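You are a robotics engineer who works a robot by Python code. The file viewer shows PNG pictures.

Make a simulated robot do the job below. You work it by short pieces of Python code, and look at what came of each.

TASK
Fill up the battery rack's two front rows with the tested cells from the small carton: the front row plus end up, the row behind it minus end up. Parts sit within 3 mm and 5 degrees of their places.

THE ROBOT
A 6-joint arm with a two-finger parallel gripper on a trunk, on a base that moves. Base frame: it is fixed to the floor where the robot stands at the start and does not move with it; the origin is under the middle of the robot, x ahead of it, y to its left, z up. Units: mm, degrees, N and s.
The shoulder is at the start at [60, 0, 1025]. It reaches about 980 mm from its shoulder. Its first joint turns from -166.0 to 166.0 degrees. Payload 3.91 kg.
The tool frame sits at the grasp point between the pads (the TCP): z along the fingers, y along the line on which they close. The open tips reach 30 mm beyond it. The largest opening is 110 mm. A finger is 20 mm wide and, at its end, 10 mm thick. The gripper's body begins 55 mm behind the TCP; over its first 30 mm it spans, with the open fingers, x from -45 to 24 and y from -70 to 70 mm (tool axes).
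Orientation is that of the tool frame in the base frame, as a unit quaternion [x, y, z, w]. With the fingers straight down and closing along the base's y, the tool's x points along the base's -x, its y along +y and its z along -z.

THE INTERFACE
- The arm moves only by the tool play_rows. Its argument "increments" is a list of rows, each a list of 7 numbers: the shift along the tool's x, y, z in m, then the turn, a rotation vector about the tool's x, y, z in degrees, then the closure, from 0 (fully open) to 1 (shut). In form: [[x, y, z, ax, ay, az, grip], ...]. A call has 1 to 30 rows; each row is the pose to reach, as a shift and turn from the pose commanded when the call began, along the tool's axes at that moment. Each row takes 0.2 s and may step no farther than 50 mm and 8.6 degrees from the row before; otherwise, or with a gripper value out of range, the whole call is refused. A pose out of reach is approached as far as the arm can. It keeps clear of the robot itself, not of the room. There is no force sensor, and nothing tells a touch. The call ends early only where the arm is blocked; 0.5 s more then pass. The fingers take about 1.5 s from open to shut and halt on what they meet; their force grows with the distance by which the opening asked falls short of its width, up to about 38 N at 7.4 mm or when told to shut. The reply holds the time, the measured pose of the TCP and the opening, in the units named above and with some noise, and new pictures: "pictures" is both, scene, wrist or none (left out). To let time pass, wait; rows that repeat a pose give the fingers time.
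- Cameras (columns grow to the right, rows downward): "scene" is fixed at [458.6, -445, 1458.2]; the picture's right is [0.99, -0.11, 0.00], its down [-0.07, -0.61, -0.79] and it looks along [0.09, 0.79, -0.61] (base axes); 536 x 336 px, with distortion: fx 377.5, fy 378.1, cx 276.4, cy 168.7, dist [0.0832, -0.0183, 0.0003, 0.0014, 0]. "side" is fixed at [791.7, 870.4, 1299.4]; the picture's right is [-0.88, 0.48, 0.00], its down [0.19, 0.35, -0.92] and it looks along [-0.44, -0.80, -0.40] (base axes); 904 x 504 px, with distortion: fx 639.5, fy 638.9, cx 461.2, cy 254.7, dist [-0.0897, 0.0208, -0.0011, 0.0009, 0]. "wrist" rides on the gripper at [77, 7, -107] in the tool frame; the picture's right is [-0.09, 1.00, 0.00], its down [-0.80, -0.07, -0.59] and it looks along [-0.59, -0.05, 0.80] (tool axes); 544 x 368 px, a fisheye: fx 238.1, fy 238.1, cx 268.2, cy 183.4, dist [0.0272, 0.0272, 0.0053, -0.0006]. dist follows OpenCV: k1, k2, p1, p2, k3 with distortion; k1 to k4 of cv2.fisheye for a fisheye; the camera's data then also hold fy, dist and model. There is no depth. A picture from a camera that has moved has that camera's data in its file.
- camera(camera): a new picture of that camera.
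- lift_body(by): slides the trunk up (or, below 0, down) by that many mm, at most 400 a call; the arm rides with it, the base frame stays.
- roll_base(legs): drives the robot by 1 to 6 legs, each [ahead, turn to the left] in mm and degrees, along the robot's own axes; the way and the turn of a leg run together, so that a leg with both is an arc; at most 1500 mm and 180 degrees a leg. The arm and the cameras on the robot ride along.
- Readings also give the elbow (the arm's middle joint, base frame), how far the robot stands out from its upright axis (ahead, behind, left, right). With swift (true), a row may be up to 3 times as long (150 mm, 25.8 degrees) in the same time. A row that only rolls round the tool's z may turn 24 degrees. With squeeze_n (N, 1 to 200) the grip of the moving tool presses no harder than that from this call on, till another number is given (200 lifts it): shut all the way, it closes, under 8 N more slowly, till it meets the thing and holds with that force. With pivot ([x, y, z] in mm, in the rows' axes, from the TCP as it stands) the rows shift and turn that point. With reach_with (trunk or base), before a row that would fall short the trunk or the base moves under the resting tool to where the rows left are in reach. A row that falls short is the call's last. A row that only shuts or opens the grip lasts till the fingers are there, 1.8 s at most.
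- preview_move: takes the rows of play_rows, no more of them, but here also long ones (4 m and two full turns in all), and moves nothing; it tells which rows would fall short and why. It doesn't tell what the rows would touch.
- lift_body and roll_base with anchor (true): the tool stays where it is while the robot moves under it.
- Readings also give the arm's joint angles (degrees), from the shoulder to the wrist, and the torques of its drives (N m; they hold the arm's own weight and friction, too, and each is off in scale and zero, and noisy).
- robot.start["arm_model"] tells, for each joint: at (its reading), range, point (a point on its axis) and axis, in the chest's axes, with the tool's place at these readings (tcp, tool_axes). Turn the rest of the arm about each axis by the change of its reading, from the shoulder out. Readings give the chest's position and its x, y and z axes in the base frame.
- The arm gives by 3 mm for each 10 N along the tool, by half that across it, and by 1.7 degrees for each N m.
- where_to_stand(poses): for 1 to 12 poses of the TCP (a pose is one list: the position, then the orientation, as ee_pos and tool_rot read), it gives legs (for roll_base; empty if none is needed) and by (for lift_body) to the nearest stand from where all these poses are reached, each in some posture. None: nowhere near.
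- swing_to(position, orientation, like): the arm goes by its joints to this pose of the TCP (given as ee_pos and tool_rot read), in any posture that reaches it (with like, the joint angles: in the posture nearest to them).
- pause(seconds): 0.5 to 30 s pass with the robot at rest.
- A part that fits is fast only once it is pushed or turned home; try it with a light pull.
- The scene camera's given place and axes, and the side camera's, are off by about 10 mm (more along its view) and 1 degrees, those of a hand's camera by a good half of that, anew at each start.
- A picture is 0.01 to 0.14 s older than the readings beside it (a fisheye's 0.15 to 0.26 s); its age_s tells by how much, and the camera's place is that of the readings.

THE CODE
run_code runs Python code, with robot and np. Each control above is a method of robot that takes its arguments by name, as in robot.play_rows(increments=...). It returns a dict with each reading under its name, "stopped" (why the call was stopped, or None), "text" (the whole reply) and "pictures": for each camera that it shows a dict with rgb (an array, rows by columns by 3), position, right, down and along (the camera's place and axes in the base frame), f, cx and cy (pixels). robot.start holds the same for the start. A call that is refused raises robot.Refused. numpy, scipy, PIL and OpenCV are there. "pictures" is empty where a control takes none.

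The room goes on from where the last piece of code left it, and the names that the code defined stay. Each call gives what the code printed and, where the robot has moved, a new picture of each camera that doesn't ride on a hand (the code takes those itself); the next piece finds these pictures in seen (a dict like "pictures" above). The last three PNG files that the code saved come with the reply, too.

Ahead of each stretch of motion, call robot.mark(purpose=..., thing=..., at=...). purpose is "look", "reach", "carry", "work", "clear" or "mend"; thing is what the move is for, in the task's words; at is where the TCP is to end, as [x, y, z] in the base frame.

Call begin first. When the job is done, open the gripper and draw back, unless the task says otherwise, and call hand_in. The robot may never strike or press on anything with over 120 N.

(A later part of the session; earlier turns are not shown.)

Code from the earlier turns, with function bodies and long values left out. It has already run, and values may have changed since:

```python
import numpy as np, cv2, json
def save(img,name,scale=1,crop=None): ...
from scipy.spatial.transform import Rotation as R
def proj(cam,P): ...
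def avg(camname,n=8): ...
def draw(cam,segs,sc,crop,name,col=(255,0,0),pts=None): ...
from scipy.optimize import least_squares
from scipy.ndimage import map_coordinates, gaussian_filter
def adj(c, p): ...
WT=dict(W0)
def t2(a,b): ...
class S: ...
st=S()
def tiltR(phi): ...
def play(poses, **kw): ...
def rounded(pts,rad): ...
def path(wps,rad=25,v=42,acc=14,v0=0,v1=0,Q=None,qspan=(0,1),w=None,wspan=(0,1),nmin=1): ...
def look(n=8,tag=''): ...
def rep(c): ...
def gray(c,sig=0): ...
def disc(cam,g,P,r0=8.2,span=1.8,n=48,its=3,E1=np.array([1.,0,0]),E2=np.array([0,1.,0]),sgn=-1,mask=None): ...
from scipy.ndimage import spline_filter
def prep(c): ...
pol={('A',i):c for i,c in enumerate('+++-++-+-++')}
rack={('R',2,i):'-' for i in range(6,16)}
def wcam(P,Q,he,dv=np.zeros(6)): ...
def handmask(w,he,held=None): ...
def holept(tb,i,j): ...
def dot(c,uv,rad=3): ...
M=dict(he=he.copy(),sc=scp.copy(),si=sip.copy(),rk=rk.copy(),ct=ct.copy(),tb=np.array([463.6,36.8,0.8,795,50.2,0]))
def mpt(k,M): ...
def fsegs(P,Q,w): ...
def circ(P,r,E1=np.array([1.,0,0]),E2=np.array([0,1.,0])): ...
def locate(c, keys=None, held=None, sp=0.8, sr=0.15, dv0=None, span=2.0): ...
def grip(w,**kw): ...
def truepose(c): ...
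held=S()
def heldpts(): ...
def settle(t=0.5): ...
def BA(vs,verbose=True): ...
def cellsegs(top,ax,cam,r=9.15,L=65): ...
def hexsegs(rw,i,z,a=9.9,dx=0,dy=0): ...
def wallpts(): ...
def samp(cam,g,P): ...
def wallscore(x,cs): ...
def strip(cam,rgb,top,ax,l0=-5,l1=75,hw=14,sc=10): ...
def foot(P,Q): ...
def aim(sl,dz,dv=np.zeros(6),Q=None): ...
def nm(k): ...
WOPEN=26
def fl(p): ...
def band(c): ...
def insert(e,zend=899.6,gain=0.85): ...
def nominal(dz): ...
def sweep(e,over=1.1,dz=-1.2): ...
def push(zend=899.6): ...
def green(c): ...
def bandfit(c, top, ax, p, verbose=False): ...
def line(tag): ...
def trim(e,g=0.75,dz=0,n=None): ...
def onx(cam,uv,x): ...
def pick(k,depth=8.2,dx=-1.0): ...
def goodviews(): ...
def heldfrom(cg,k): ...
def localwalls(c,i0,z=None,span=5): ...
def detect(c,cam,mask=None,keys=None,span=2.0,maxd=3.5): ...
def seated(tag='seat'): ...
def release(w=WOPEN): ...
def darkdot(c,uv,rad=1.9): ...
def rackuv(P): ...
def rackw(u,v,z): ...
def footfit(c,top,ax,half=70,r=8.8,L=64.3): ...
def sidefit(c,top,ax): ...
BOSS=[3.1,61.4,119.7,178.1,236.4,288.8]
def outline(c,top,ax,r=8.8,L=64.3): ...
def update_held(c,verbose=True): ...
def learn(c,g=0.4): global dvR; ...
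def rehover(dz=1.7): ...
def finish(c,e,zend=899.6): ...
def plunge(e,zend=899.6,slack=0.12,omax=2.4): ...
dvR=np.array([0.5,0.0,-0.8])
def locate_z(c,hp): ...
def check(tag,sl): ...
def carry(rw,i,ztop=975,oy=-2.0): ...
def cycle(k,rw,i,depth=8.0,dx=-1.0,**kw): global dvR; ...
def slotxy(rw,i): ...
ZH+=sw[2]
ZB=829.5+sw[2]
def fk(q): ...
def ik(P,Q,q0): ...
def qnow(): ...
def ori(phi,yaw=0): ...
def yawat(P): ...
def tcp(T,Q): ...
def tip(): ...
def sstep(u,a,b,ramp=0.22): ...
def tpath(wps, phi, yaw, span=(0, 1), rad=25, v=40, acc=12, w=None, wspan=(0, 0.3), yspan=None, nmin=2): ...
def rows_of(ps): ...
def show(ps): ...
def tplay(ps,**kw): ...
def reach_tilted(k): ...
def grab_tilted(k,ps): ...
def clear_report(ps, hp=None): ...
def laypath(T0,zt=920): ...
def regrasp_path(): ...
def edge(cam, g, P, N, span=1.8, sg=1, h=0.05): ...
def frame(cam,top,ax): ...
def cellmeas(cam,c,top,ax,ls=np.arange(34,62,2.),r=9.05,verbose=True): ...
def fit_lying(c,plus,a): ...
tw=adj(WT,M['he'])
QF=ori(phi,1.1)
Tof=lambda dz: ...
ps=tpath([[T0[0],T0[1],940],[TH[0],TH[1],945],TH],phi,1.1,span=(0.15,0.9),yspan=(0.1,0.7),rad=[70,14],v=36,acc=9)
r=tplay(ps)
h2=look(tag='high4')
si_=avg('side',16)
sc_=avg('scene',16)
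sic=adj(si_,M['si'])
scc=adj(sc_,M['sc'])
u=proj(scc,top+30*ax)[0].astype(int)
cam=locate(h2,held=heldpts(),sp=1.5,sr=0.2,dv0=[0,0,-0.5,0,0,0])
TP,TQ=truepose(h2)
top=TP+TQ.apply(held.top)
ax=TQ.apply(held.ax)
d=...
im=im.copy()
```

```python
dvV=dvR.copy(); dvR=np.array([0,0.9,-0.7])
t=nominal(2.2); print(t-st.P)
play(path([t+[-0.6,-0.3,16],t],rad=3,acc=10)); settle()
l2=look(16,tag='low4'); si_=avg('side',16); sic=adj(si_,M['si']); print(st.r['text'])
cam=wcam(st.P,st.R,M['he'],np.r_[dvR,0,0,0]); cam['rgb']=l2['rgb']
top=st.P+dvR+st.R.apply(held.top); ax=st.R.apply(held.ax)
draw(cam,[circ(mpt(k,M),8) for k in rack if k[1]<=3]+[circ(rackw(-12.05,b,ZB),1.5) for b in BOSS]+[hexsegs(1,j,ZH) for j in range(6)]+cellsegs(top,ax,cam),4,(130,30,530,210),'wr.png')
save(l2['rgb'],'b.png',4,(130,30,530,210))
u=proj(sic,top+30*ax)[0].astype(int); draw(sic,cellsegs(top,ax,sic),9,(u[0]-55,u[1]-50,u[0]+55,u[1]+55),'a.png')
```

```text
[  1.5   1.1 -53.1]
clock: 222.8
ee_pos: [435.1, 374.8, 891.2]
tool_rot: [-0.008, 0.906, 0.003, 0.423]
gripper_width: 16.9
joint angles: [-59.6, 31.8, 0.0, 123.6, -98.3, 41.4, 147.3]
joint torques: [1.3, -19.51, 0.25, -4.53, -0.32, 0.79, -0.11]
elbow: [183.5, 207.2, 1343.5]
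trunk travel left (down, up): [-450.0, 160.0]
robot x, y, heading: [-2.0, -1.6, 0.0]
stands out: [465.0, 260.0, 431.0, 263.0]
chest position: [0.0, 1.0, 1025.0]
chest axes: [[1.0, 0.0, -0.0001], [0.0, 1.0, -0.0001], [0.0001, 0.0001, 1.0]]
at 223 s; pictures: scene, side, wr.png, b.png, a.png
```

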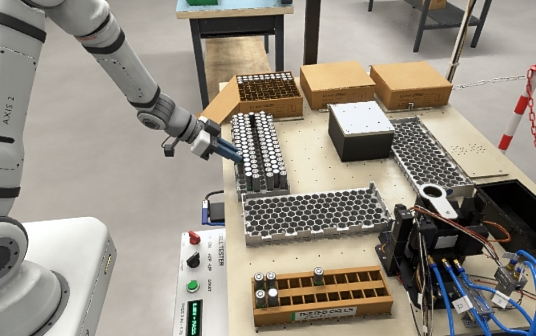

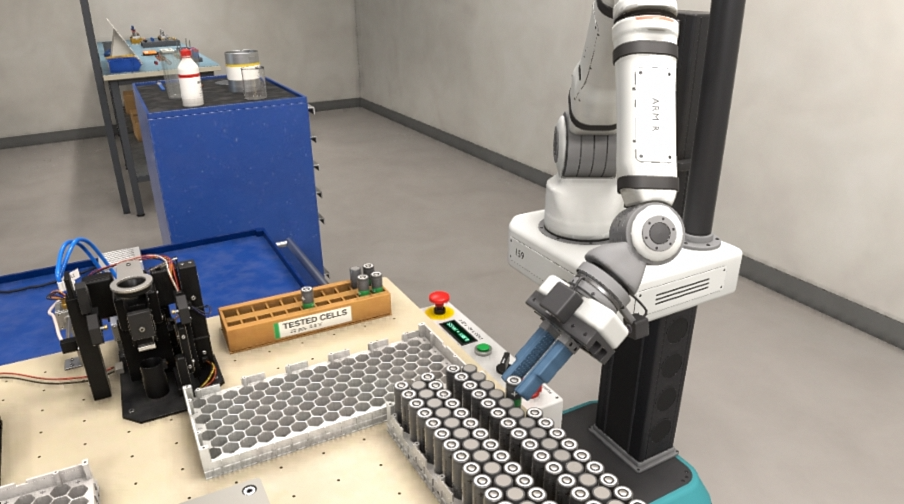

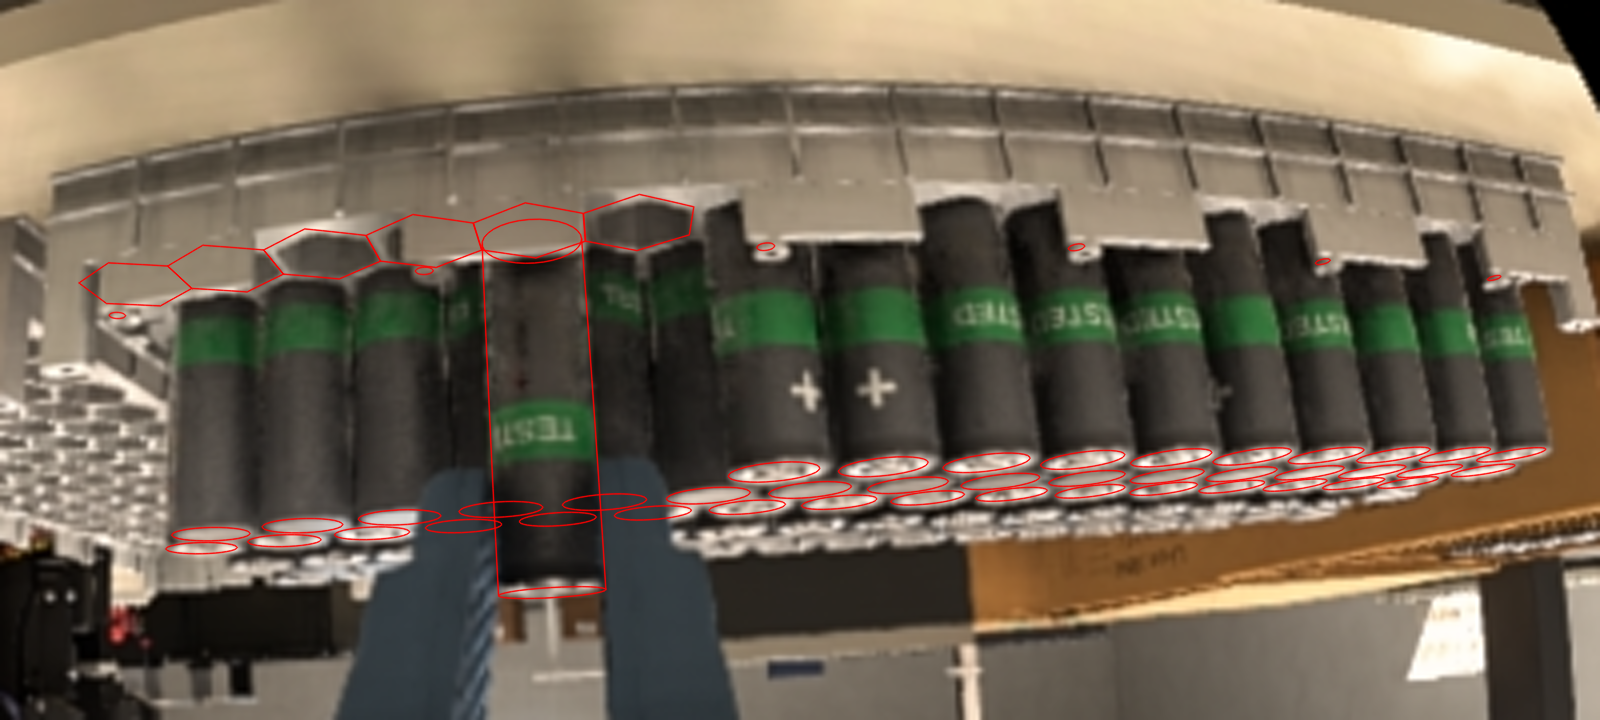

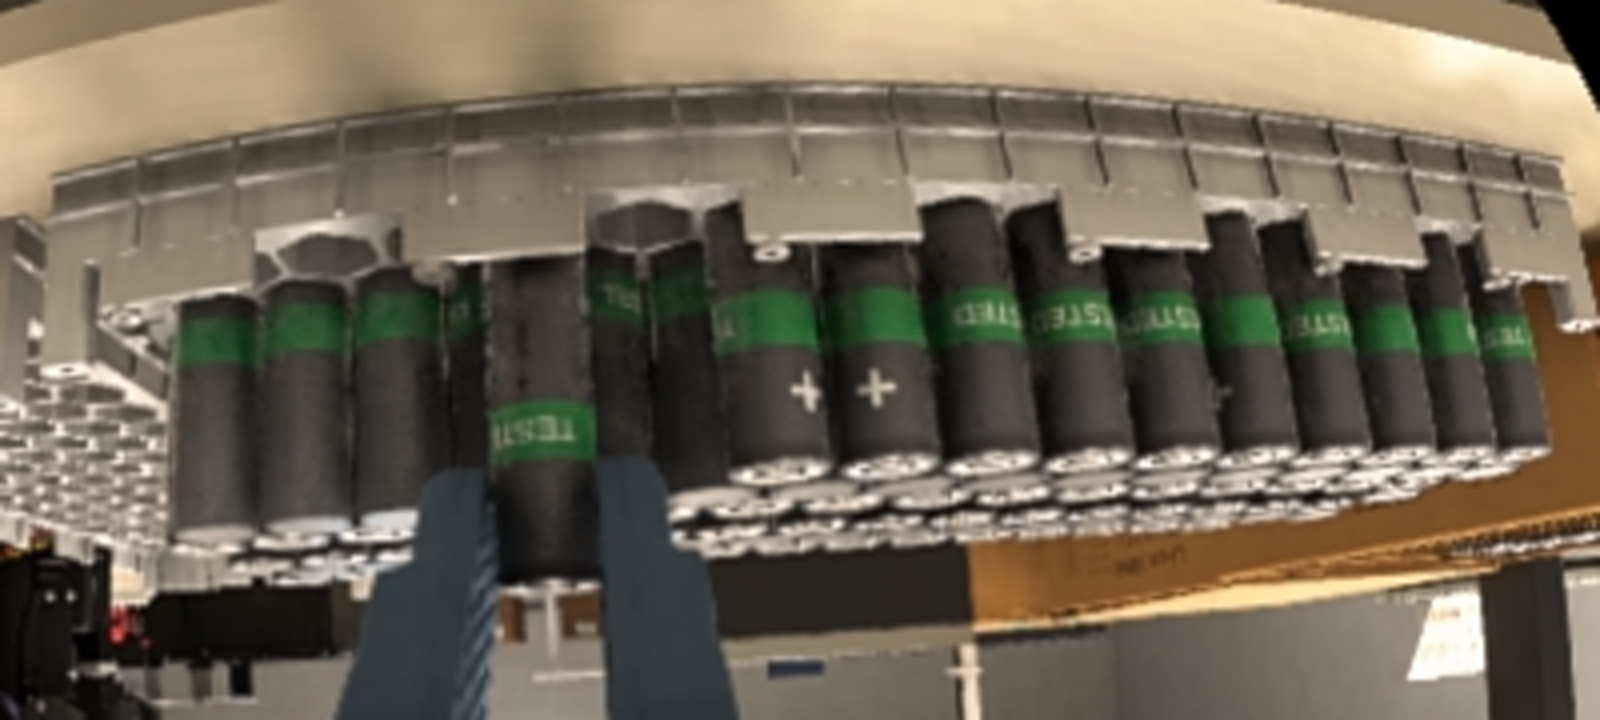

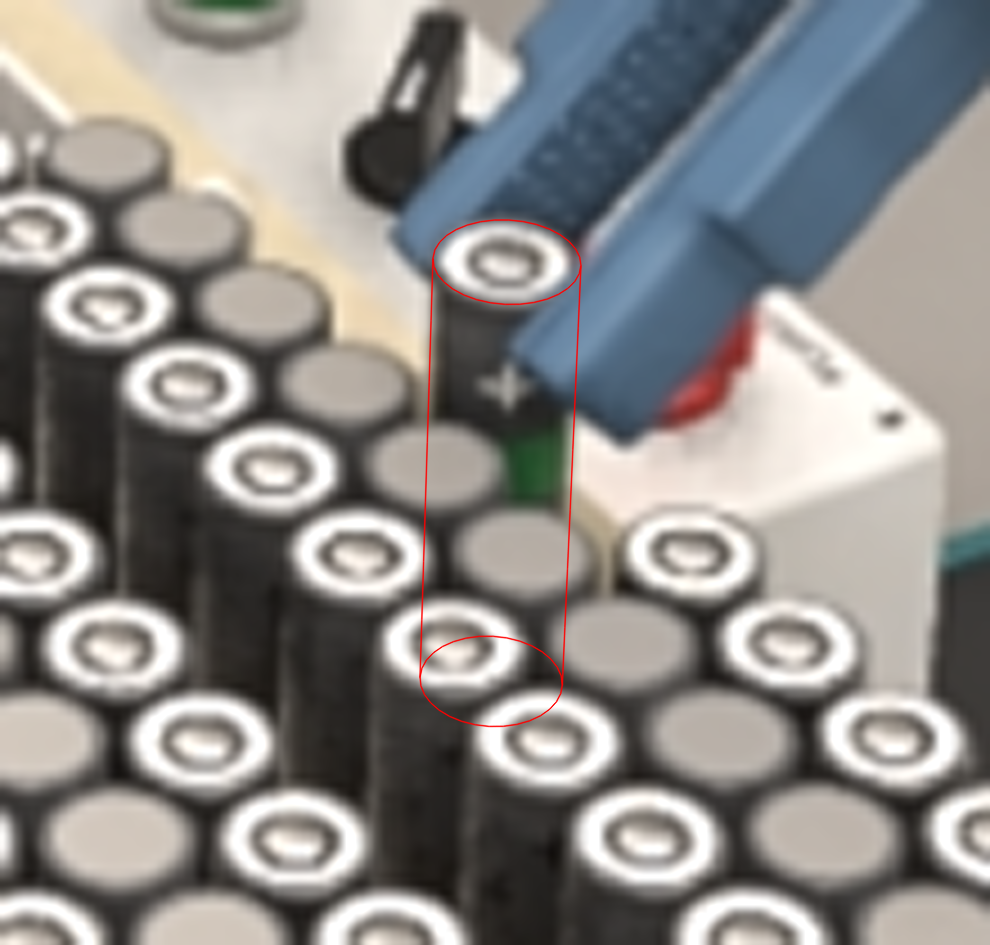

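```python
def topsfit(c,hp,dv0,rows=3,sp=1.5,sr=0.2):
    # localise with all visible tops (looser than detect) 
    g=prep(c); dv=np.array(dv0,float); mask=handmask(18,M['he'],hp)
    mk=lambda uv: mask[np.clip(uv[:,1].round().astype(int),0,367),np.clip(uv[:,0].round().astype(int),0,543)]>0
    for it in range(3):
        cam=wcam(c['cmdP'],c['cmdR'],M['he'],dv); PP=[];UV=[];K=[]
        for k in rack:
            if k[1]>rows: continue
            P=mpt(k,M)
            if mk(proj(cam,circ(P,8.5))).any(): continue
            d=disc(cam,g,P,r0=7.9,span=2.4,its=3)
            if d is None or d[3]<0.8 or np.linalg.norm(d[0]-P)>2: continue
            PP.append(P);UV.append(proj(cam,d[0])[0]);K.append(k)
        PP,UV=np.array(PP),np.array(UV); sg=np.array([0.15 if pol[k]=='+' else 0.25 for k in K])[:,None]
        r=least_squares(lambda d:np.r_[((proj(wcam(c['cmdP'],c['cmdR'],M['he'],d),PP)-UV)/sg).ravel(),(d-np.r_[dv0[:3],0,0,0])/np.array([sp]*3+[sr]*3)],dv,loss='soft_l1',f_scale=1.5); dv=r.x
    e=proj(wcam(c['cmdP'],c['cmdR'],M['he'],dv),PP)-UV; C=np.linalg.inv(r.jac.T@r.jac)
    print(c['tag'],'tops',len(K),'dv',dv.round(2),'sd',np.sqrt(np.diag(C)).round(2),'rms',e.std(0).round(2)); return dv,C,(PP,UV,sg)
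dvh,Ch,obsh=topsfit(h2,heldpts(),h2['dv'])
def patches(ca,cb,hp,uw=-14.0):
    mask=handmask(18,M['he'],hp); out=[]; cells=[k for k in rack if k[1]<=2]; CC=np.array([mpt(k,M) for k in cells])
    def vis(P,cam,skip):
        uv=proj(cam,P); ok=(uv[:,0]>3)&(uv[:,0]<540)&(uv[:,1]>3)&(uv[:,1]<364)
        ok&=mask[np.clip(uv[:,1].round().astype(int),0,367),np.clip(uv[:,0].round().astype(int),0,543)]==0
        if skip is None: return ok
        d=cam['position']-P; dh=np.linalg.norm(d[:,:2],axis=1); u=d[:,:2]/dh[:,None]
        for k,C in zip(cells,CC):
            if k==skip: continue
            w=C[:2]-P[:,:2]; s=(w*u).sum(1); m=np.abs(w[:,0]*u[:,1]-w[:,1]*u[:,0])
            ok&=~((s>0)&(m<10.5)&(P[:,2]+d[:,2]/dh*np.maximum(s-10,0)<870.5))
        s=(P[:,0]-(M['rk'][0]-16))/-u[:,0]; ok&=P[:,2]+d[:,2]/dh*s*0.8>834
        return ok
    for k,C in zip(cells,CC):
        d=ca['position']-C; a0=np.arctan2(d[1],d[0]); th=a0+np.radians(np.arange(-60,61,3.)); z=np.arange(824,866.1,0.5)
        P=np.stack([C[0]+9.05*np.cos(th)[None,:]+0*z[:,None],C[1]+9.05*np.sin(th)[None,:]+0*z[:,None],z[:,None]+0*th[None,:]],-1)
        ok=(vis(P.reshape(-1,3),ca,k)&vis(P.reshape(-1,3),cb,k)).reshape(P.shape[:2])
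        if ok.sum()>400: out.append((k,P,ok))
    v=np.arange(-8,292,0.5); z=np.arange(802,818.1,0.5)
    P=np.array([[rackw(uw,b,a) for b in v] for a in z]); ok=(vis(P.reshape(-1,3),ca,None)&vis(P.reshape(-1,3),cb,None)).reshape(P.shape[:2]); out.append(('wall',P,ok))
    return out
camh=wcam(h2['cmdP'],h2['cmdR'],M['he'],dvh); caml=wcam(l2['cmdP'],l2['cmdR'],M['he'],np.r_[dvR+[0,-0.8,0],0,0,0])
PT=patches(camh,caml,heldpts()); print([(p[0],int(p[2].sum())) for p in PT])
def rem(cam,c,P): 
    uv=proj(cam,P.reshape(-1,3)).astype(np.float32).reshape(*P.shape[:2],2); return cv2.remap(c['rgb'],uv[...,0],uv[...,1],cv2.INTER_CUBIC)
A=np.hstack([rem(camh,h2,P)*ok[...,None] for k,P,ok in PT[:-1]]);B=np.hstack([rem(caml,l2,P)*ok[...,None] for k,P,ok in PT[:-1]])
save(np.vstack([A[::-1],B[::-1]]).astype(np.uint8),'a.png',2); save(np.vstack([rem(camh,h2,PT[-1][1])[::-1],rem(caml,l2,PT[-1][1])[::-1]]),'b.png',2.6)
```

```text
high4 tops 38 dv [-0.32  1.26  0.52 -0.02  0.01  0.02] sd [0.18 0.08 0.11 0.03 0.1  0.04] rms [0.17 0.1 ]
[(('R', 2, 5), 1836), (('R', 2, 4), 1347), (('R', 2, 3), 795), (('R', 2, 2), 3174), (('R', 2, 1), 3392), (('R', 2, 0), 3320), (('R', 1, 15), 1593), (('R', 1, 14), 1739), (('R', 1, 13), 1881), (('R', 1, 12), 2023), (('R', 1, 11), 2170), (('R', 1, 10), 2317), (('R', 1, 9), 2534), (('R', 1, 8), 2755), (('R', 1, 7), 2836), (('R', 1, 6), 2837), ('wall', 19527)]
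at 223 s; pictures: a.png, b.png
```

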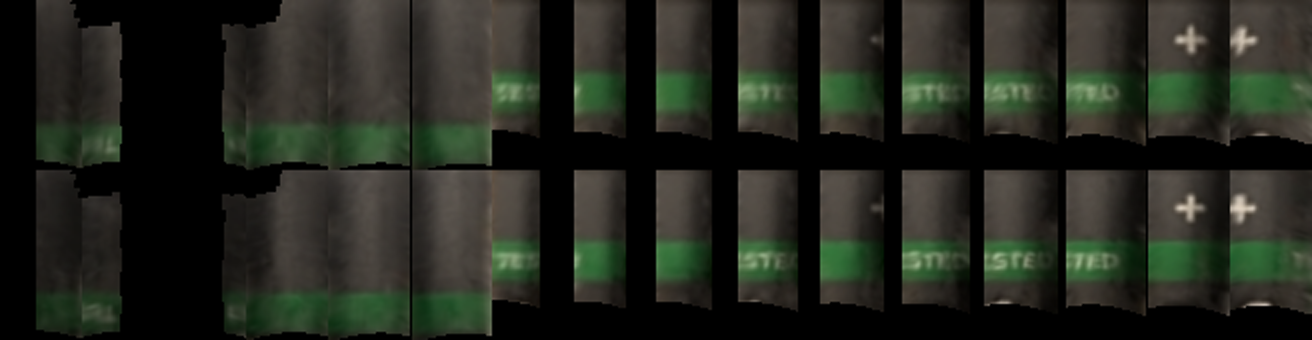

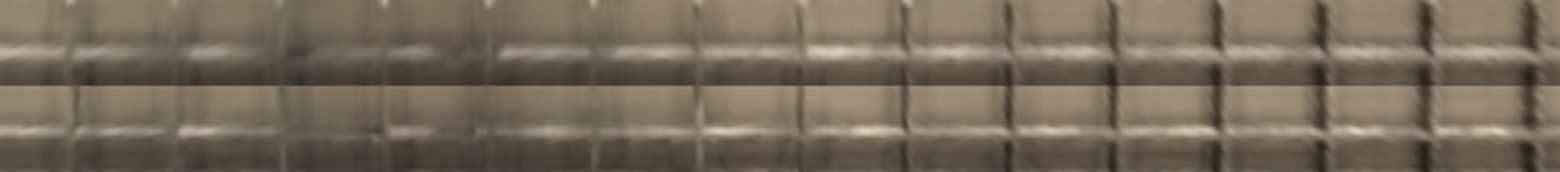

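```python
def dense(ch,camh,cl,dv0,hp,uw=-14.0,usewall=True):
    caml=wcam(cl['cmdP'],cl['cmdR'],M['he'],dv0); PT=patches(camh,caml,hp,uw); chans=lambda c:[np.log(gaussian_filter(c['rgb'].astype(float).mean(2),0.5)+8),gaussian_filter(green(c),0.5)]
    IA=[spline_filter(x,3) for x in chans(ch)]; IB=[spline_filter(x,3) for x in chans(cl)]
    def hp_(I,ok):
        w=ok*1.0; a=gaussian_filter(I*w,1.0)/np.maximum(gaussian_filter(w,1.0),1e-3); b=gaussian_filter(I*w,4.0)/np.maximum(gaussian_filter(w,4.0),1e-3); return a-b
    obs=[]; dv=np.array(dv0,float); Jn=None
    items=[]
    for k,P,ok in PT:
        if k=='wall':
            if usewall: items+=[(('w',j),P[:,j:j+80],ok[:,j:j+80]) for j in range(0,P.shape[1]-60,80)]
        else: items.append((k,P,ok))
    for it in range(3):
        caml=wcam(cl['cmdP'],cl['cmdR'],M['he'],dv); obs=[]
        for k,P,ok in items:
            from scipy.ndimage import binary_erosion
            ok2=binary_erosion(ok,iterations=2)
            if ok2.sum()<200: continue
            nch=1 if k[0]=='w' else 2
            A=[hp_(samp(camh,IA[j],P),ok) for j in range(nch)]; uv=proj(caml,P.reshape(-1,3))
            def f(s):
                return np.concatenate([(hp_(map_coordinates(IB[j],[uv[:,1]+s[1],uv[:,0]+s[0]],order=3,prefilter=False).reshape(ok.shape),ok)*s[2]-A[j])[ok2] for j in range(nch)])
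            r=least_squares(f,[0,0,1.],loss='soft_l1',f_scale=0.05,diff_step=None,x_scale=[1,1,.3]); s2=(r.fun**2).mean()*45
            C=np.linalg.inv(r.jac.T@r.jac+1e-9*np.eye(3))[:2,:2]*s2+0.06**2*np.eye(2); Pm=P[ok2].mean(0)
            if k[0]=='w': C[1,1]+=1
            obs.append((k,Pm,proj(caml,Pm)[0]+r.x[:2],np.linalg.cholesky(np.linalg.inv(C)).T))
        def F(d):
            cm=wcam(cl['cmdP'],cl['cmdR'],M['he'],d); return np.concatenate([o[3]@(proj(cm,o[1])[0]-o[2]) for o in obs]+[(d-np.r_[dvR,0,0,0])/np.array([1.5]*3+[0.15]*3)])
        r=least_squares(F,dv,loss='soft_l1',f_scale=1.5); dv=r.x
    return dv,np.linalg.inv(r.jac.T@r.jac),obs,F
def footerr(c,dv,C=None):
    f=lambda d:c['cmdP']+d[:3]+(R.from_rotvec(np.radians(d[3:]))*c['cmdR']).apply(held.top+65*held.ax)-held.sl
    e=f(dv)
    if C is None: return e
    J=np.array([(f(dv+1e-3*np.eye(6)[j])-e)/1e-3 for j in range(6)]).T; return e,np.sqrt(np.diag(J@C@J.T))
for uw_ in (True,False):
    dvl,Cl,ob,F=dense(h2,camh,l2,np.r_[dvR+[0,-0.8,0],0,0,0],heldpts(),usewall=uw_); print(dvl.round(2),np.sqrt(np.diag(Cl)).round(2),'foot',np.round(footerr(l2,dvl,Cl),2),'chi',F(dvl)[:-6].std().round(2))
    if uw_: dvl1,F1=dvl,F
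print('high view foot sd',np.round(footerr(h2,dvh,Ch),2))
dv3,C3,_=topsfit(l2,heldpts(),dvl1); print(np.round(footerr(l2,dv3,C3),2))
si_['tag']='si'; l2['dv']=dvl1; TP,TQ=truepose(l2); top=TP+TQ.apply(held.top)
for dz in (0,-0.6):
    d=disc(sic,prep(si_),top+[0,0,dz],r0=7.8,span=2.0); print('side ring',dz,(d[0]-top).round(2),np.round(d[1:],2),'n',((d[0]-top)@[0.83,-0.56,0]).round(2))
E=np.array([disc(sic,prep(si_),mpt(k,M),r0=7.8,span=2.0)[0]-mpt(k,M) for k in [('R',1,6),('R',1,7),('R',1,8),('R',3,2),('R',3,3),('R',3,4),('R',3,5),('R',3,6)]]); print(E.round(2),E.mean(0),E.mean(0)@[0.83,-0.56,0])
o=cellmeas(tw,l2,held.top,held.ax)
```

```text
[-0.74 -0.07 -1.07 -0.02 -0.42 -0.05] [0.21 0.08 0.09 0.03 0.18 0.05] foot [[-0.22 -1.01  2.  ]
 [ 0.13  0.06  0.06]] chi 1.03
[-0.57 -0.   -0.88 -0.05 -0.08 -0.07] [0.18 0.09 0.1  0.03 0.15 0.05] foot [[-0.46 -0.99  2.06]
 [ 0.15  0.06  0.07]] chi 1.02
high view foot sd [[-1.82 -0.76 56.51]
 [ 0.12  0.05  0.08]]
Traceback (most recent call last):
  File "code90", line 39, in <module>
    dv3,C3,_=topsfit(l2,heldpts(),dvl1); print(np.round(footerr(l2,dv3,C3),2))
             ~~~~~~~^^^^^^^^^^^^^^^^^^^
  File "code89", line 15, in topsfit
    r=least_squares(lambda d:np.r_[((proj(wcam(c['cmdP'],c['cmdR'],M['he'],d),PP)-UV)/sg).ravel(),(d-np.r_[dv0[:3],0,0,0])/np.array([sp]*3+[sr]*3)],dv,loss='soft_l1',f_scale=1.5); dv=r.x
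  File "code89", line 15, in <lambda>
    r=least_squares(lambda d:np.r_[((proj(wcam(c['cmdP'],c['cmdR'],M['he'],d),PP)-UV)/sg).ravel(),(d-np.r_[dv0[:3],0,0,0])/np.array([sp]*3+[sr]*3)],dv,loss='soft_l1',f_scale=1.5); dv=r.x
                                     ~~~~^^^^^^^^^^^^^^^^^^^^^^^^^^^^^^^^^^^^^^^^
  File "code2", line 4, in proj
    P=np.atleast_2d(np.array(P,float))-cam['position']
      ~~~~~~~~~~~~~~~~~~~~~~~~~~~~~~~~^~~~~~~~~~~~~~~~
ValueError: operands could not be broadcast together with shapes (1,0) (3,)
at 223 s; pictures: none, as the robot has not moved
```

```python
l2['dv']=dvl; TP,TQ=truepose(l2); top=TP+TQ.apply(held.top); print(top-held.sl,TQ.apply(held.ax))
for dz in (0,-0.6):
    d=disc(sic,prep(si_),top+[0,0,dz],r0=7.8,span=2.0); print('side ring',dz,(d[0]-top).round(2),np.round(d[1:],2),'n',((d[0]-top)@[0.83,-0.56,0]).round(2))
ks=[('R',1,6),('R',1,7),('R',1,8),('R',1,9),('R',1,10),('R',3,2),('R',3,3),('R',3,4),('R',3,5),('R',3,6),('R',3,7),('R',3,8)]
E=np.array([disc(sic,prep(si_),mpt(k,M),r0=7.8,span=2.0)[0]-mpt(k,M) for k in ks]); print(E.round(2),E.mean(0),E.mean(0)@[0.83,-0.56,0])
o=cellmeas(tw,l2,held.top,held.ax)
caml=wcam(l2['cmdP'],l2['cmdR'],M['he'],dvl); caml['rgb']=l2['rgb']
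draw(caml,[circ(rackw(-12.05,b,ZB),3) for b in BOSS]+[hexsegs(1,j,ZH) for j in (2,5)]+cellsegs(top,TQ.apply(held.ax),caml),10,(185,65,335,150),'wr.png')
print(st.r['tool_rot'],st.R.as_quat(),np.degrees((R.from_quat(st.r['tool_rot'])*st.R.inv()).as_rotvec()))
```

```text
[-0.556 -1.054 67.056] [ 0.001  0.001 -1.   ]
side ring 0 [0.59 0.68 0.  ] [8.08 0.41 1.  ] n 0.11
side ring -0.6 [ 0.1  -0.04 -0.6 ] [8.09 0.41 1.  ] n 0.1
[[-0.24  0.43  0.  ]
 [-0.26  0.16  0.  ]
 [-0.33  0.12  0.  ]
 [-0.45  0.2   0.  ]
 [-0.52  0.08  0.  ]
 [-0.28  0.03  0.  ]
 [-0.27 -0.03  0.  ]
 [-0.2   0.15  0.  ]
 [-0.29 -0.02  0.  ]
 [-0.3   0.03  0.  ]
 [-0.16  0.02  0.  ]
 [-0.23 -0.1   0.  ]] [-0.295  0.089  0.   ] -0.2942568280665702
n [-0.04  1.    0.04]
s-1 med -1.02 str 8.9 [ 1.8 -0.5 -0.6  1.8  1.6 -1.1 -1.5 -1.7 -1.1 -1.2 -1.4 -1.  -1.  -1.2]
s+1 med -1.04 str 8.9 [ 1.5  1.8  1.7  1.6 -1.7 -1.6 -1.4  1.6 -1.1 -1.2 -1.1 -1.  -1.8 -0.9]
b0 med 0.96 str 0.3 [1.2 0.9 0.7 1.  1.  0.8 1.1 1.1 1.1 0.8 0.8 1.3 0.4]
b1 med 0.01 str 0.3 [ 0.3  0.2  0.4  0.2  0.2  0.  -0.  -0.  -0.1  0.   0.1 -0.3 -0.1]
foot med 0.78 str 0.0 [ 2.7  1.7  1.1  0.8  0.5  2.1  1.7  1.6  0.2  0.5  0.4 -2.  -2.1]
plus med -0.71 str 121.4 [-0.8 -0.7 -0.5 -0.3 -0.2 -1.4 -1.4 -1.3 -1.3  0.1 -0.6 -0.7 -0.8]
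[-0.008, 0.906, 0.003, 0.423] [-0.009  0.906  0.004  0.423] [-0.076 -0.001 -0.124]
at 223 s; pictures: wr.png
```

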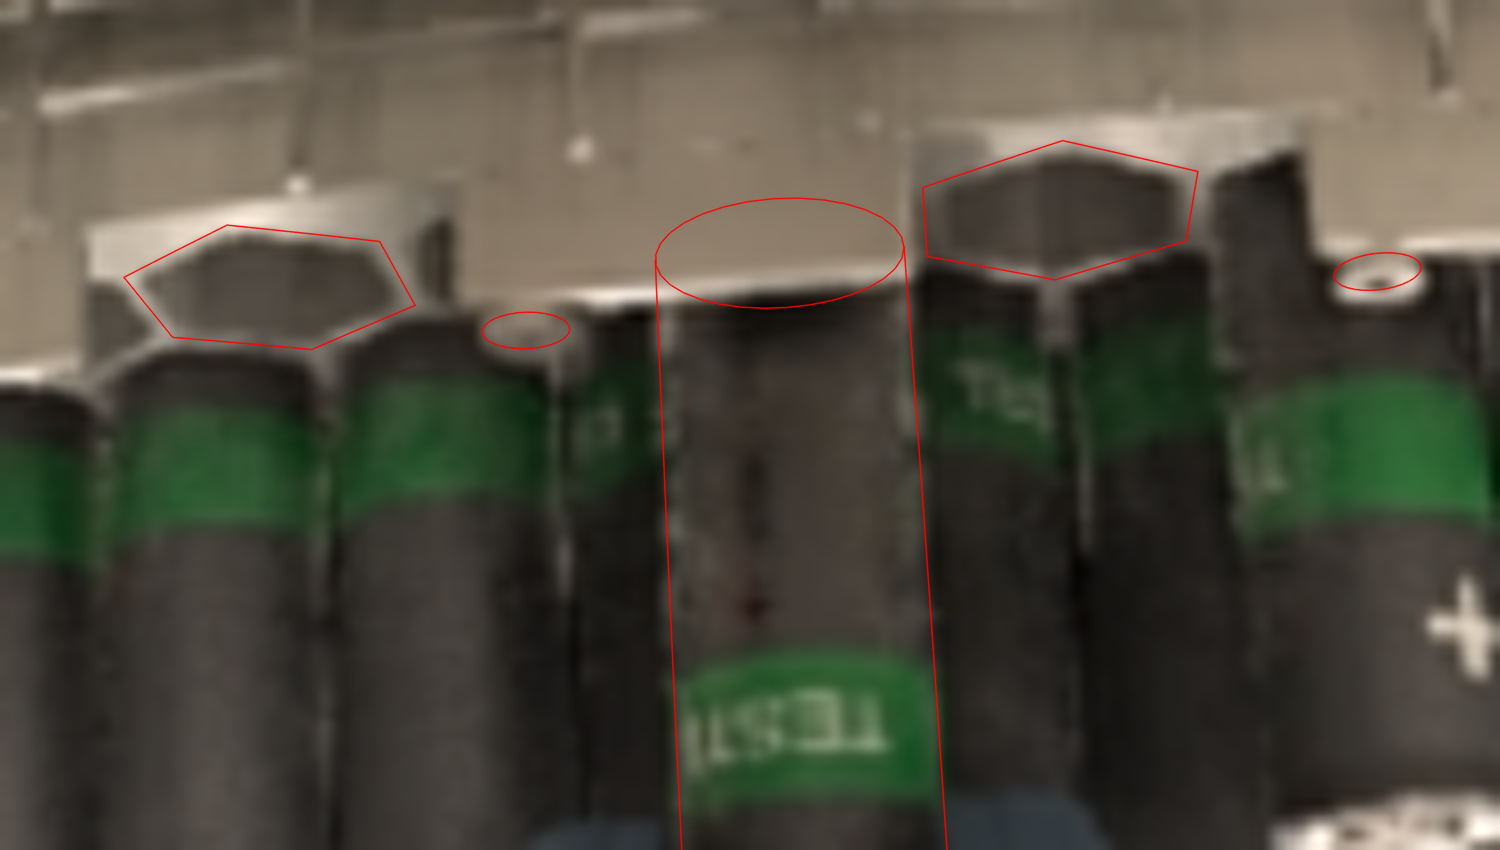

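```python
g=prep(si_); nn=np.array([0.83,-0.56,0]); mm=np.array([0.56,0.83,0])
def ringpatch(P,cam=None,g_=None,rad=6.8):
    a=np.arange(-rad,rad+.01,0.25); X,Y=np.meshgrid(a,a); ok=np.hypot(X,Y)<rad
    return samp(cam,g_,P+np.c_[X[ok],Y[ok],0*X[ok]])
def sidering(si_,top,ks):
    sic=adj(si_,M['si']); g=prep(si_); T=np.mean([ringpatch(mpt(k,M),sic,g) for k in ks],0); nz=lambda v:(v-v.mean())/v.std()
    fit=lambda P:least_squares(lambda s:nz(ringpatch(P+[s[0],s[1],0],sic,g))-nz(T),[0,0],diff_step=None,x_scale=1).x
    E=np.array([fit(mpt(k,M)) for k in ks]); UV=np.array([rackuv(mpt(k,M)) for k in ks])
    s=fit(top); return s,E,UV
s,E,UV=sidering(si_,top+[0,0,-0.6],ks); print('held',s.round(2),'n',(s@nn[:2]).round(2),'m',(s@mm[:2]).round(2)); print(np.c_[UV,E@nn[:2],E@mm[:2]].round(2))
for k,P in [('held',top+[0,0,-0.6])]+[(k,mpt(k,M)) for k in ks]:
    d=disc(sic,g,P,r0=5.2,span=1.5,sgn=1); print(k,None if d is None else (((d[0]-P)@nn).round(2),((d[0]-P)@mm).round(2),np.round(d[1:],2)))
```

```text
held [ 0.37 -0.16] n 0.39 m 0.07
[[  0.   118.93  -0.14  -0.23]
 [  0.   138.76  -0.12  -0.09]
 [  0.   158.58  -0.04  -0.13]
 [ -0.   178.4   -0.07  -0.04]
 [ -0.   198.22  -0.13   0.06]
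 [ 34.14  39.64   0.06   0.1 ]
 [ 34.14  59.47   0.08  -0.04]
 [ 34.14  79.29  -0.03   0.25]
 [ 34.14  99.11   0.06  -0.01]
 [ 34.14 118.93   0.13  -0.06]
 [ 34.14 138.76   0.11   0.13]
 [ 34.14 158.58   0.07   0.02]]
held (np.float64(0.12), np.float64(0.32), array([5.13, 0.26, 1.  ]))
('R', 1, 6) (np.float64(-0.4), np.float64(-0.08), array([4.93, 0.11, 1.  ]))
('R', 1, 7) (np.float64(-0.39), np.float64(0.19), array([5.  , 0.12, 1.  ]))
('R', 1, 8) (np.float64(-0.35), np.float64(0.11), array([5.04, 0.13, 1.  ]))
('R', 1, 9) (np.float64(-0.38), np.float64(0.16), array([4.96, 0.09, 1.  ]))
('R', 1, 10) (np.float64(-0.45), np.float64(0.23), array([5.03, 0.11, 1.  ]))
('R', 3, 2) (np.float64(-0.24), np.float64(0.33), array([4.99, 0.21, 1.  ]))
('R', 3, 3) (np.float64(-0.22), np.float64(0.16), array([5.18, 0.2 , 1.  ]))
('R', 3, 4) (np.float64(-0.32), np.float64(0.4), array([5.07, 0.17, 1.  ]))
('R', 3, 5) (np.float64(-0.26), np.float64(0.24), array([5.02, 0.11, 1.  ]))
('R', 3, 6) (np.float64(-0.22), np.float64(0.22), array([5.05, 0.14, 1.  ]))
('R', 3, 7) (np.float64(-0.21), np.float64(0.32), array([5.06, 0.15, 1.  ]))
('R', 3, 8) (np.float64(-0.24), np.float64(0.22), array([5.09, 0.08, 1.  ]))
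at 223 s; pictures: none, as the robot has not moved
```

```python
def tplunge(e,depth=9.3,slack=0.1,omax=2.4):
    h=max(e[2],0.4); r_=np.hypot(e[0],e[1]); u=np.array(e[:2])/max(r_,1e-6); c_=max(r_-slack,0)
    D=float(np.clip((omax+slack)*h/max(c_,1e-3),1.8,depth))
    a=st.P+np.r_[-u*c_*(h+D)/h,-(h+D)]; b=nominal(-depth)
    print('  stroke h %.2f D %.2f'%(h,D),(a-st.P).round(2),(b-st.P).round(2))
    return play([(a,st.R,st.w),(b,st.R,st.w)])
def tcheck(tag):
    s=avg('side',12); sic=adj(s,M['si']); top=st.P+dvR+st.R.apply(held.top); ax=st.R.apply(held.ax)
    res=[]
    for dz in np.arange(-2,11,1.):
        d=disc(sic,prep(s),top+[0,0,dz-0.6],r0=7.9,span=1.5)
        if d is not None and d[3]>0.9 and np.linalg.norm(d[0]-top-[0,0,dz-0.6])<1.6: res.append((dz,(d[0]-held.sl)[:2].round(2),round(d[0][2],1)))
    print('  ring (dz, offset from slot, z)',res,'torq',st.r['joint torques'])
    u=proj(sic,top+10*ax)[0].astype(int); draw(sic,cellsegs(top,ax,sic)[:1],9,(u[0]-55,u[1]-45,u[0]+55,u[1]+40),'a.png')
    c=look(tag=tag); tw=adj(WT,M['he']); tw['rgb']=c['rgb']; draw(tw,cellsegs(held.top,held.ax,tw),6,(185,65,365,190),'wr.png'); return c,s
dvR=dvR+0.4*(np.array([-0.2,-0.05,-0.9])-dvR); print(dvR)
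r=tplunge(np.array([-0.15,-1.03,2.05])); print(r['text']); c,s=tcheck('in4')
```

```text
[-0.08  0.52 -0.78]
  stroke h 2.05 D 5.45 [ 0.5  3.4 -7.5] [  0.08   0.38 -11.42]
clock: 223.6
ee_pos: [436.4, 376.5, 882.2]
tool_rot: [-0.009, 0.906, 0.004, 0.423]
gripper_width: 16.9
joint angles: [-59.7, 33.3, 0.0, 123.4, -99.8, 41.6, 149.4]
joint torques: [1.94, -19.45, 0.3, -4.03, -0.33, 0.75, -0.09]
elbow: [186.9, 218.0, 1339.7]
joints allow a turn about the tool's z of: [20.0, -320.0]
trunk travel left (down, up): [-450.0, 160.0]
robot x, y, heading: [-2.0, -1.6, 0.0]
stands out: [465.0, 260.0, 431.0, 263.0]
chest position: [0.1, 1.0, 1025.0]
chest axes: [[1.0, 0.0, -0.0002], [0.0, 1.0, -0.0002], [0.0002, 0.0002, 1.0]]
  ring (dz, offset from slot, z) [(np.float64(0.0), array([-0.82, -1.21]), np.float64(875.2)), (np.float64(1.0), array([-0.03, -0.04]), np.float64(876.2)), (np.float64(2.0), array([0.77, 1.14]), np.float64(877.2))] torq [1.94, -19.45, 0.3, -4.03, -0.33, 0.75, -0.09]
at 224 s; pictures: scene, side, a.png, wr.png
```

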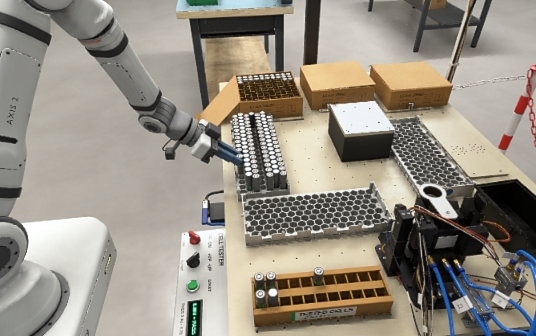

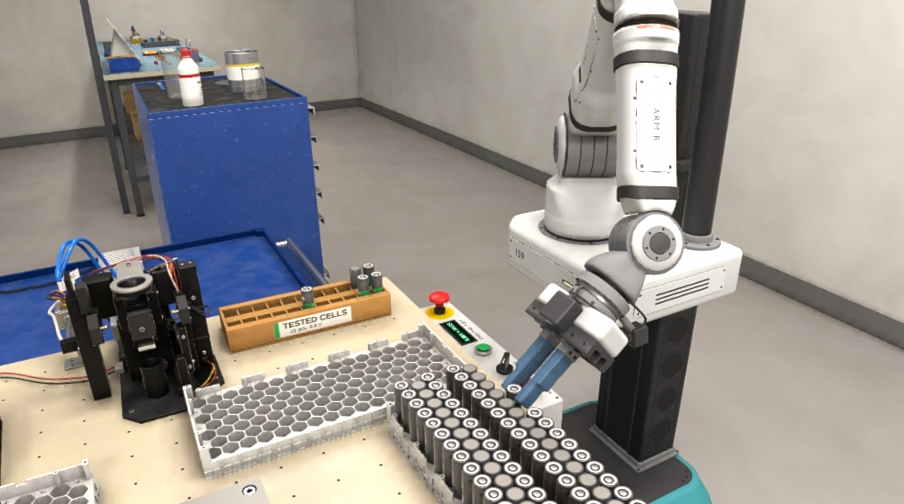

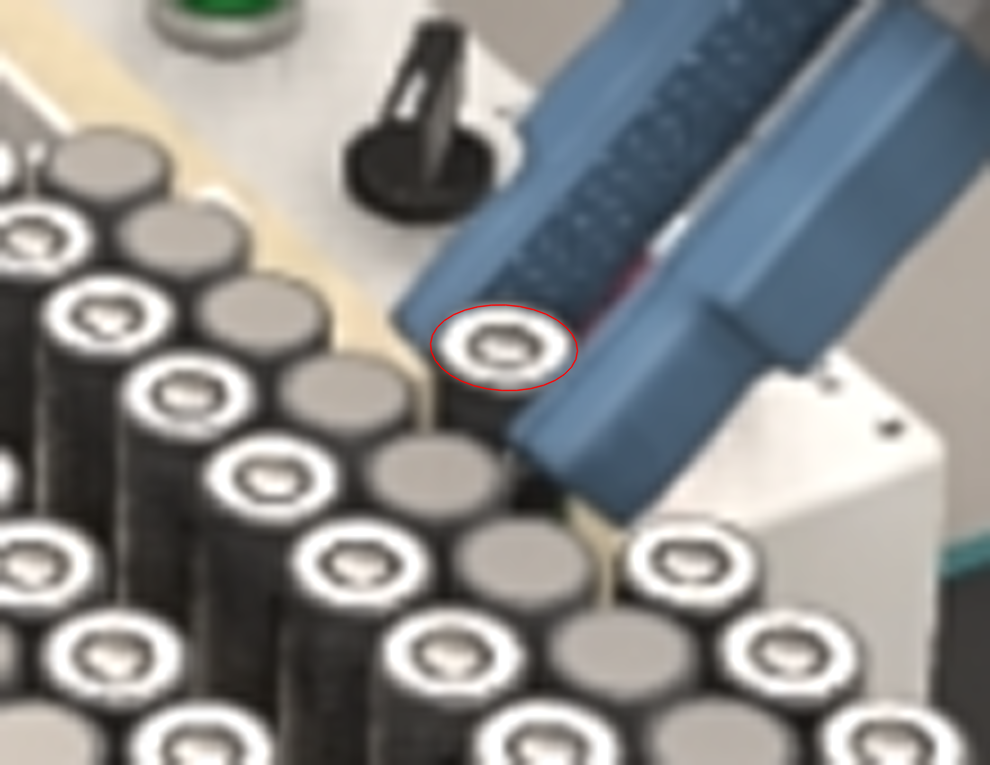

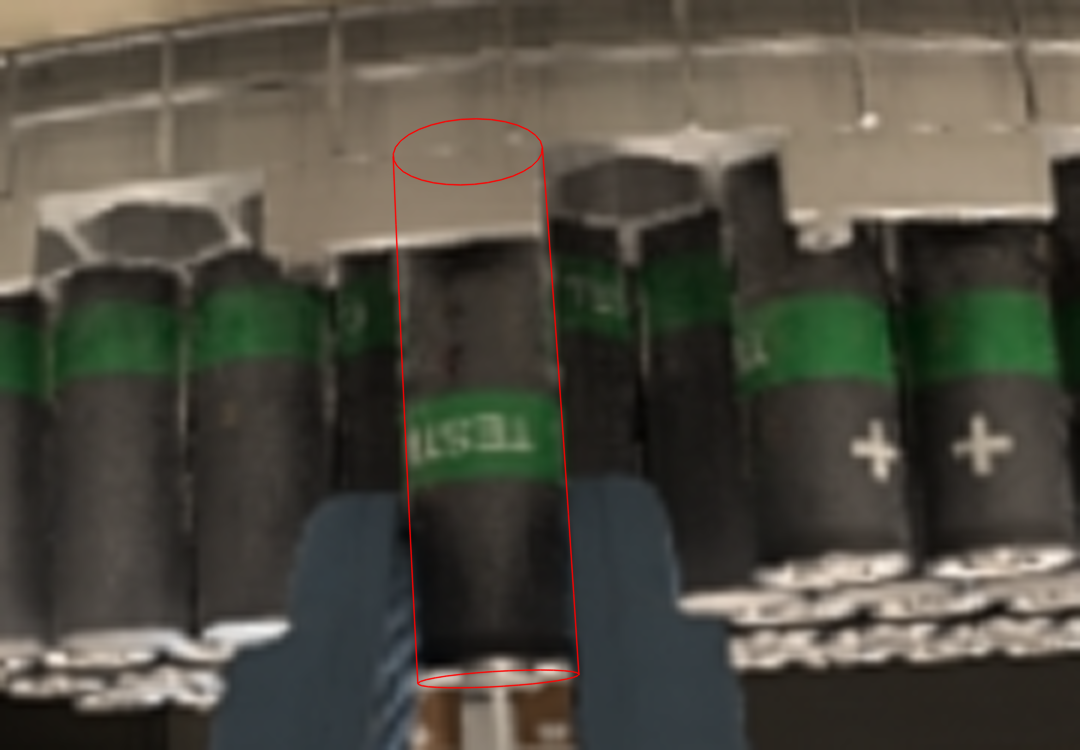

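```python
def trelease():
    robot.mark(purpose='clear',thing='tested cell in the rack',at=fl(st.P)); grip(WOPEN); pol[held.k]='+'
    s=avg('side',12); sic=adj(s,M['si']); P=mpt(held.k,M); d=disc(sic,prep(s),P,r0=7.9,span=1.8)
    print(None if d is None else ((d[0]-P).round(2),np.round(d[1:],2)))
    u=proj(sic,P)[0].astype(int); draw(sic,[circ(P,9)],9,(u[0]-55,u[1]-45,u[0]+55,u[1]+40),'a.png')
    c=look(tag='rel%d'%held.k[2]); save(c['rgb'],'wr.png',6,(185,65,365,190))
trelease()
```

```text
(array([-0.49, -0.25,  0.  ]), array([7.79, 0.26, 0.92]))
at 224 s; pictures: scene, side, a.png, wr.png
```

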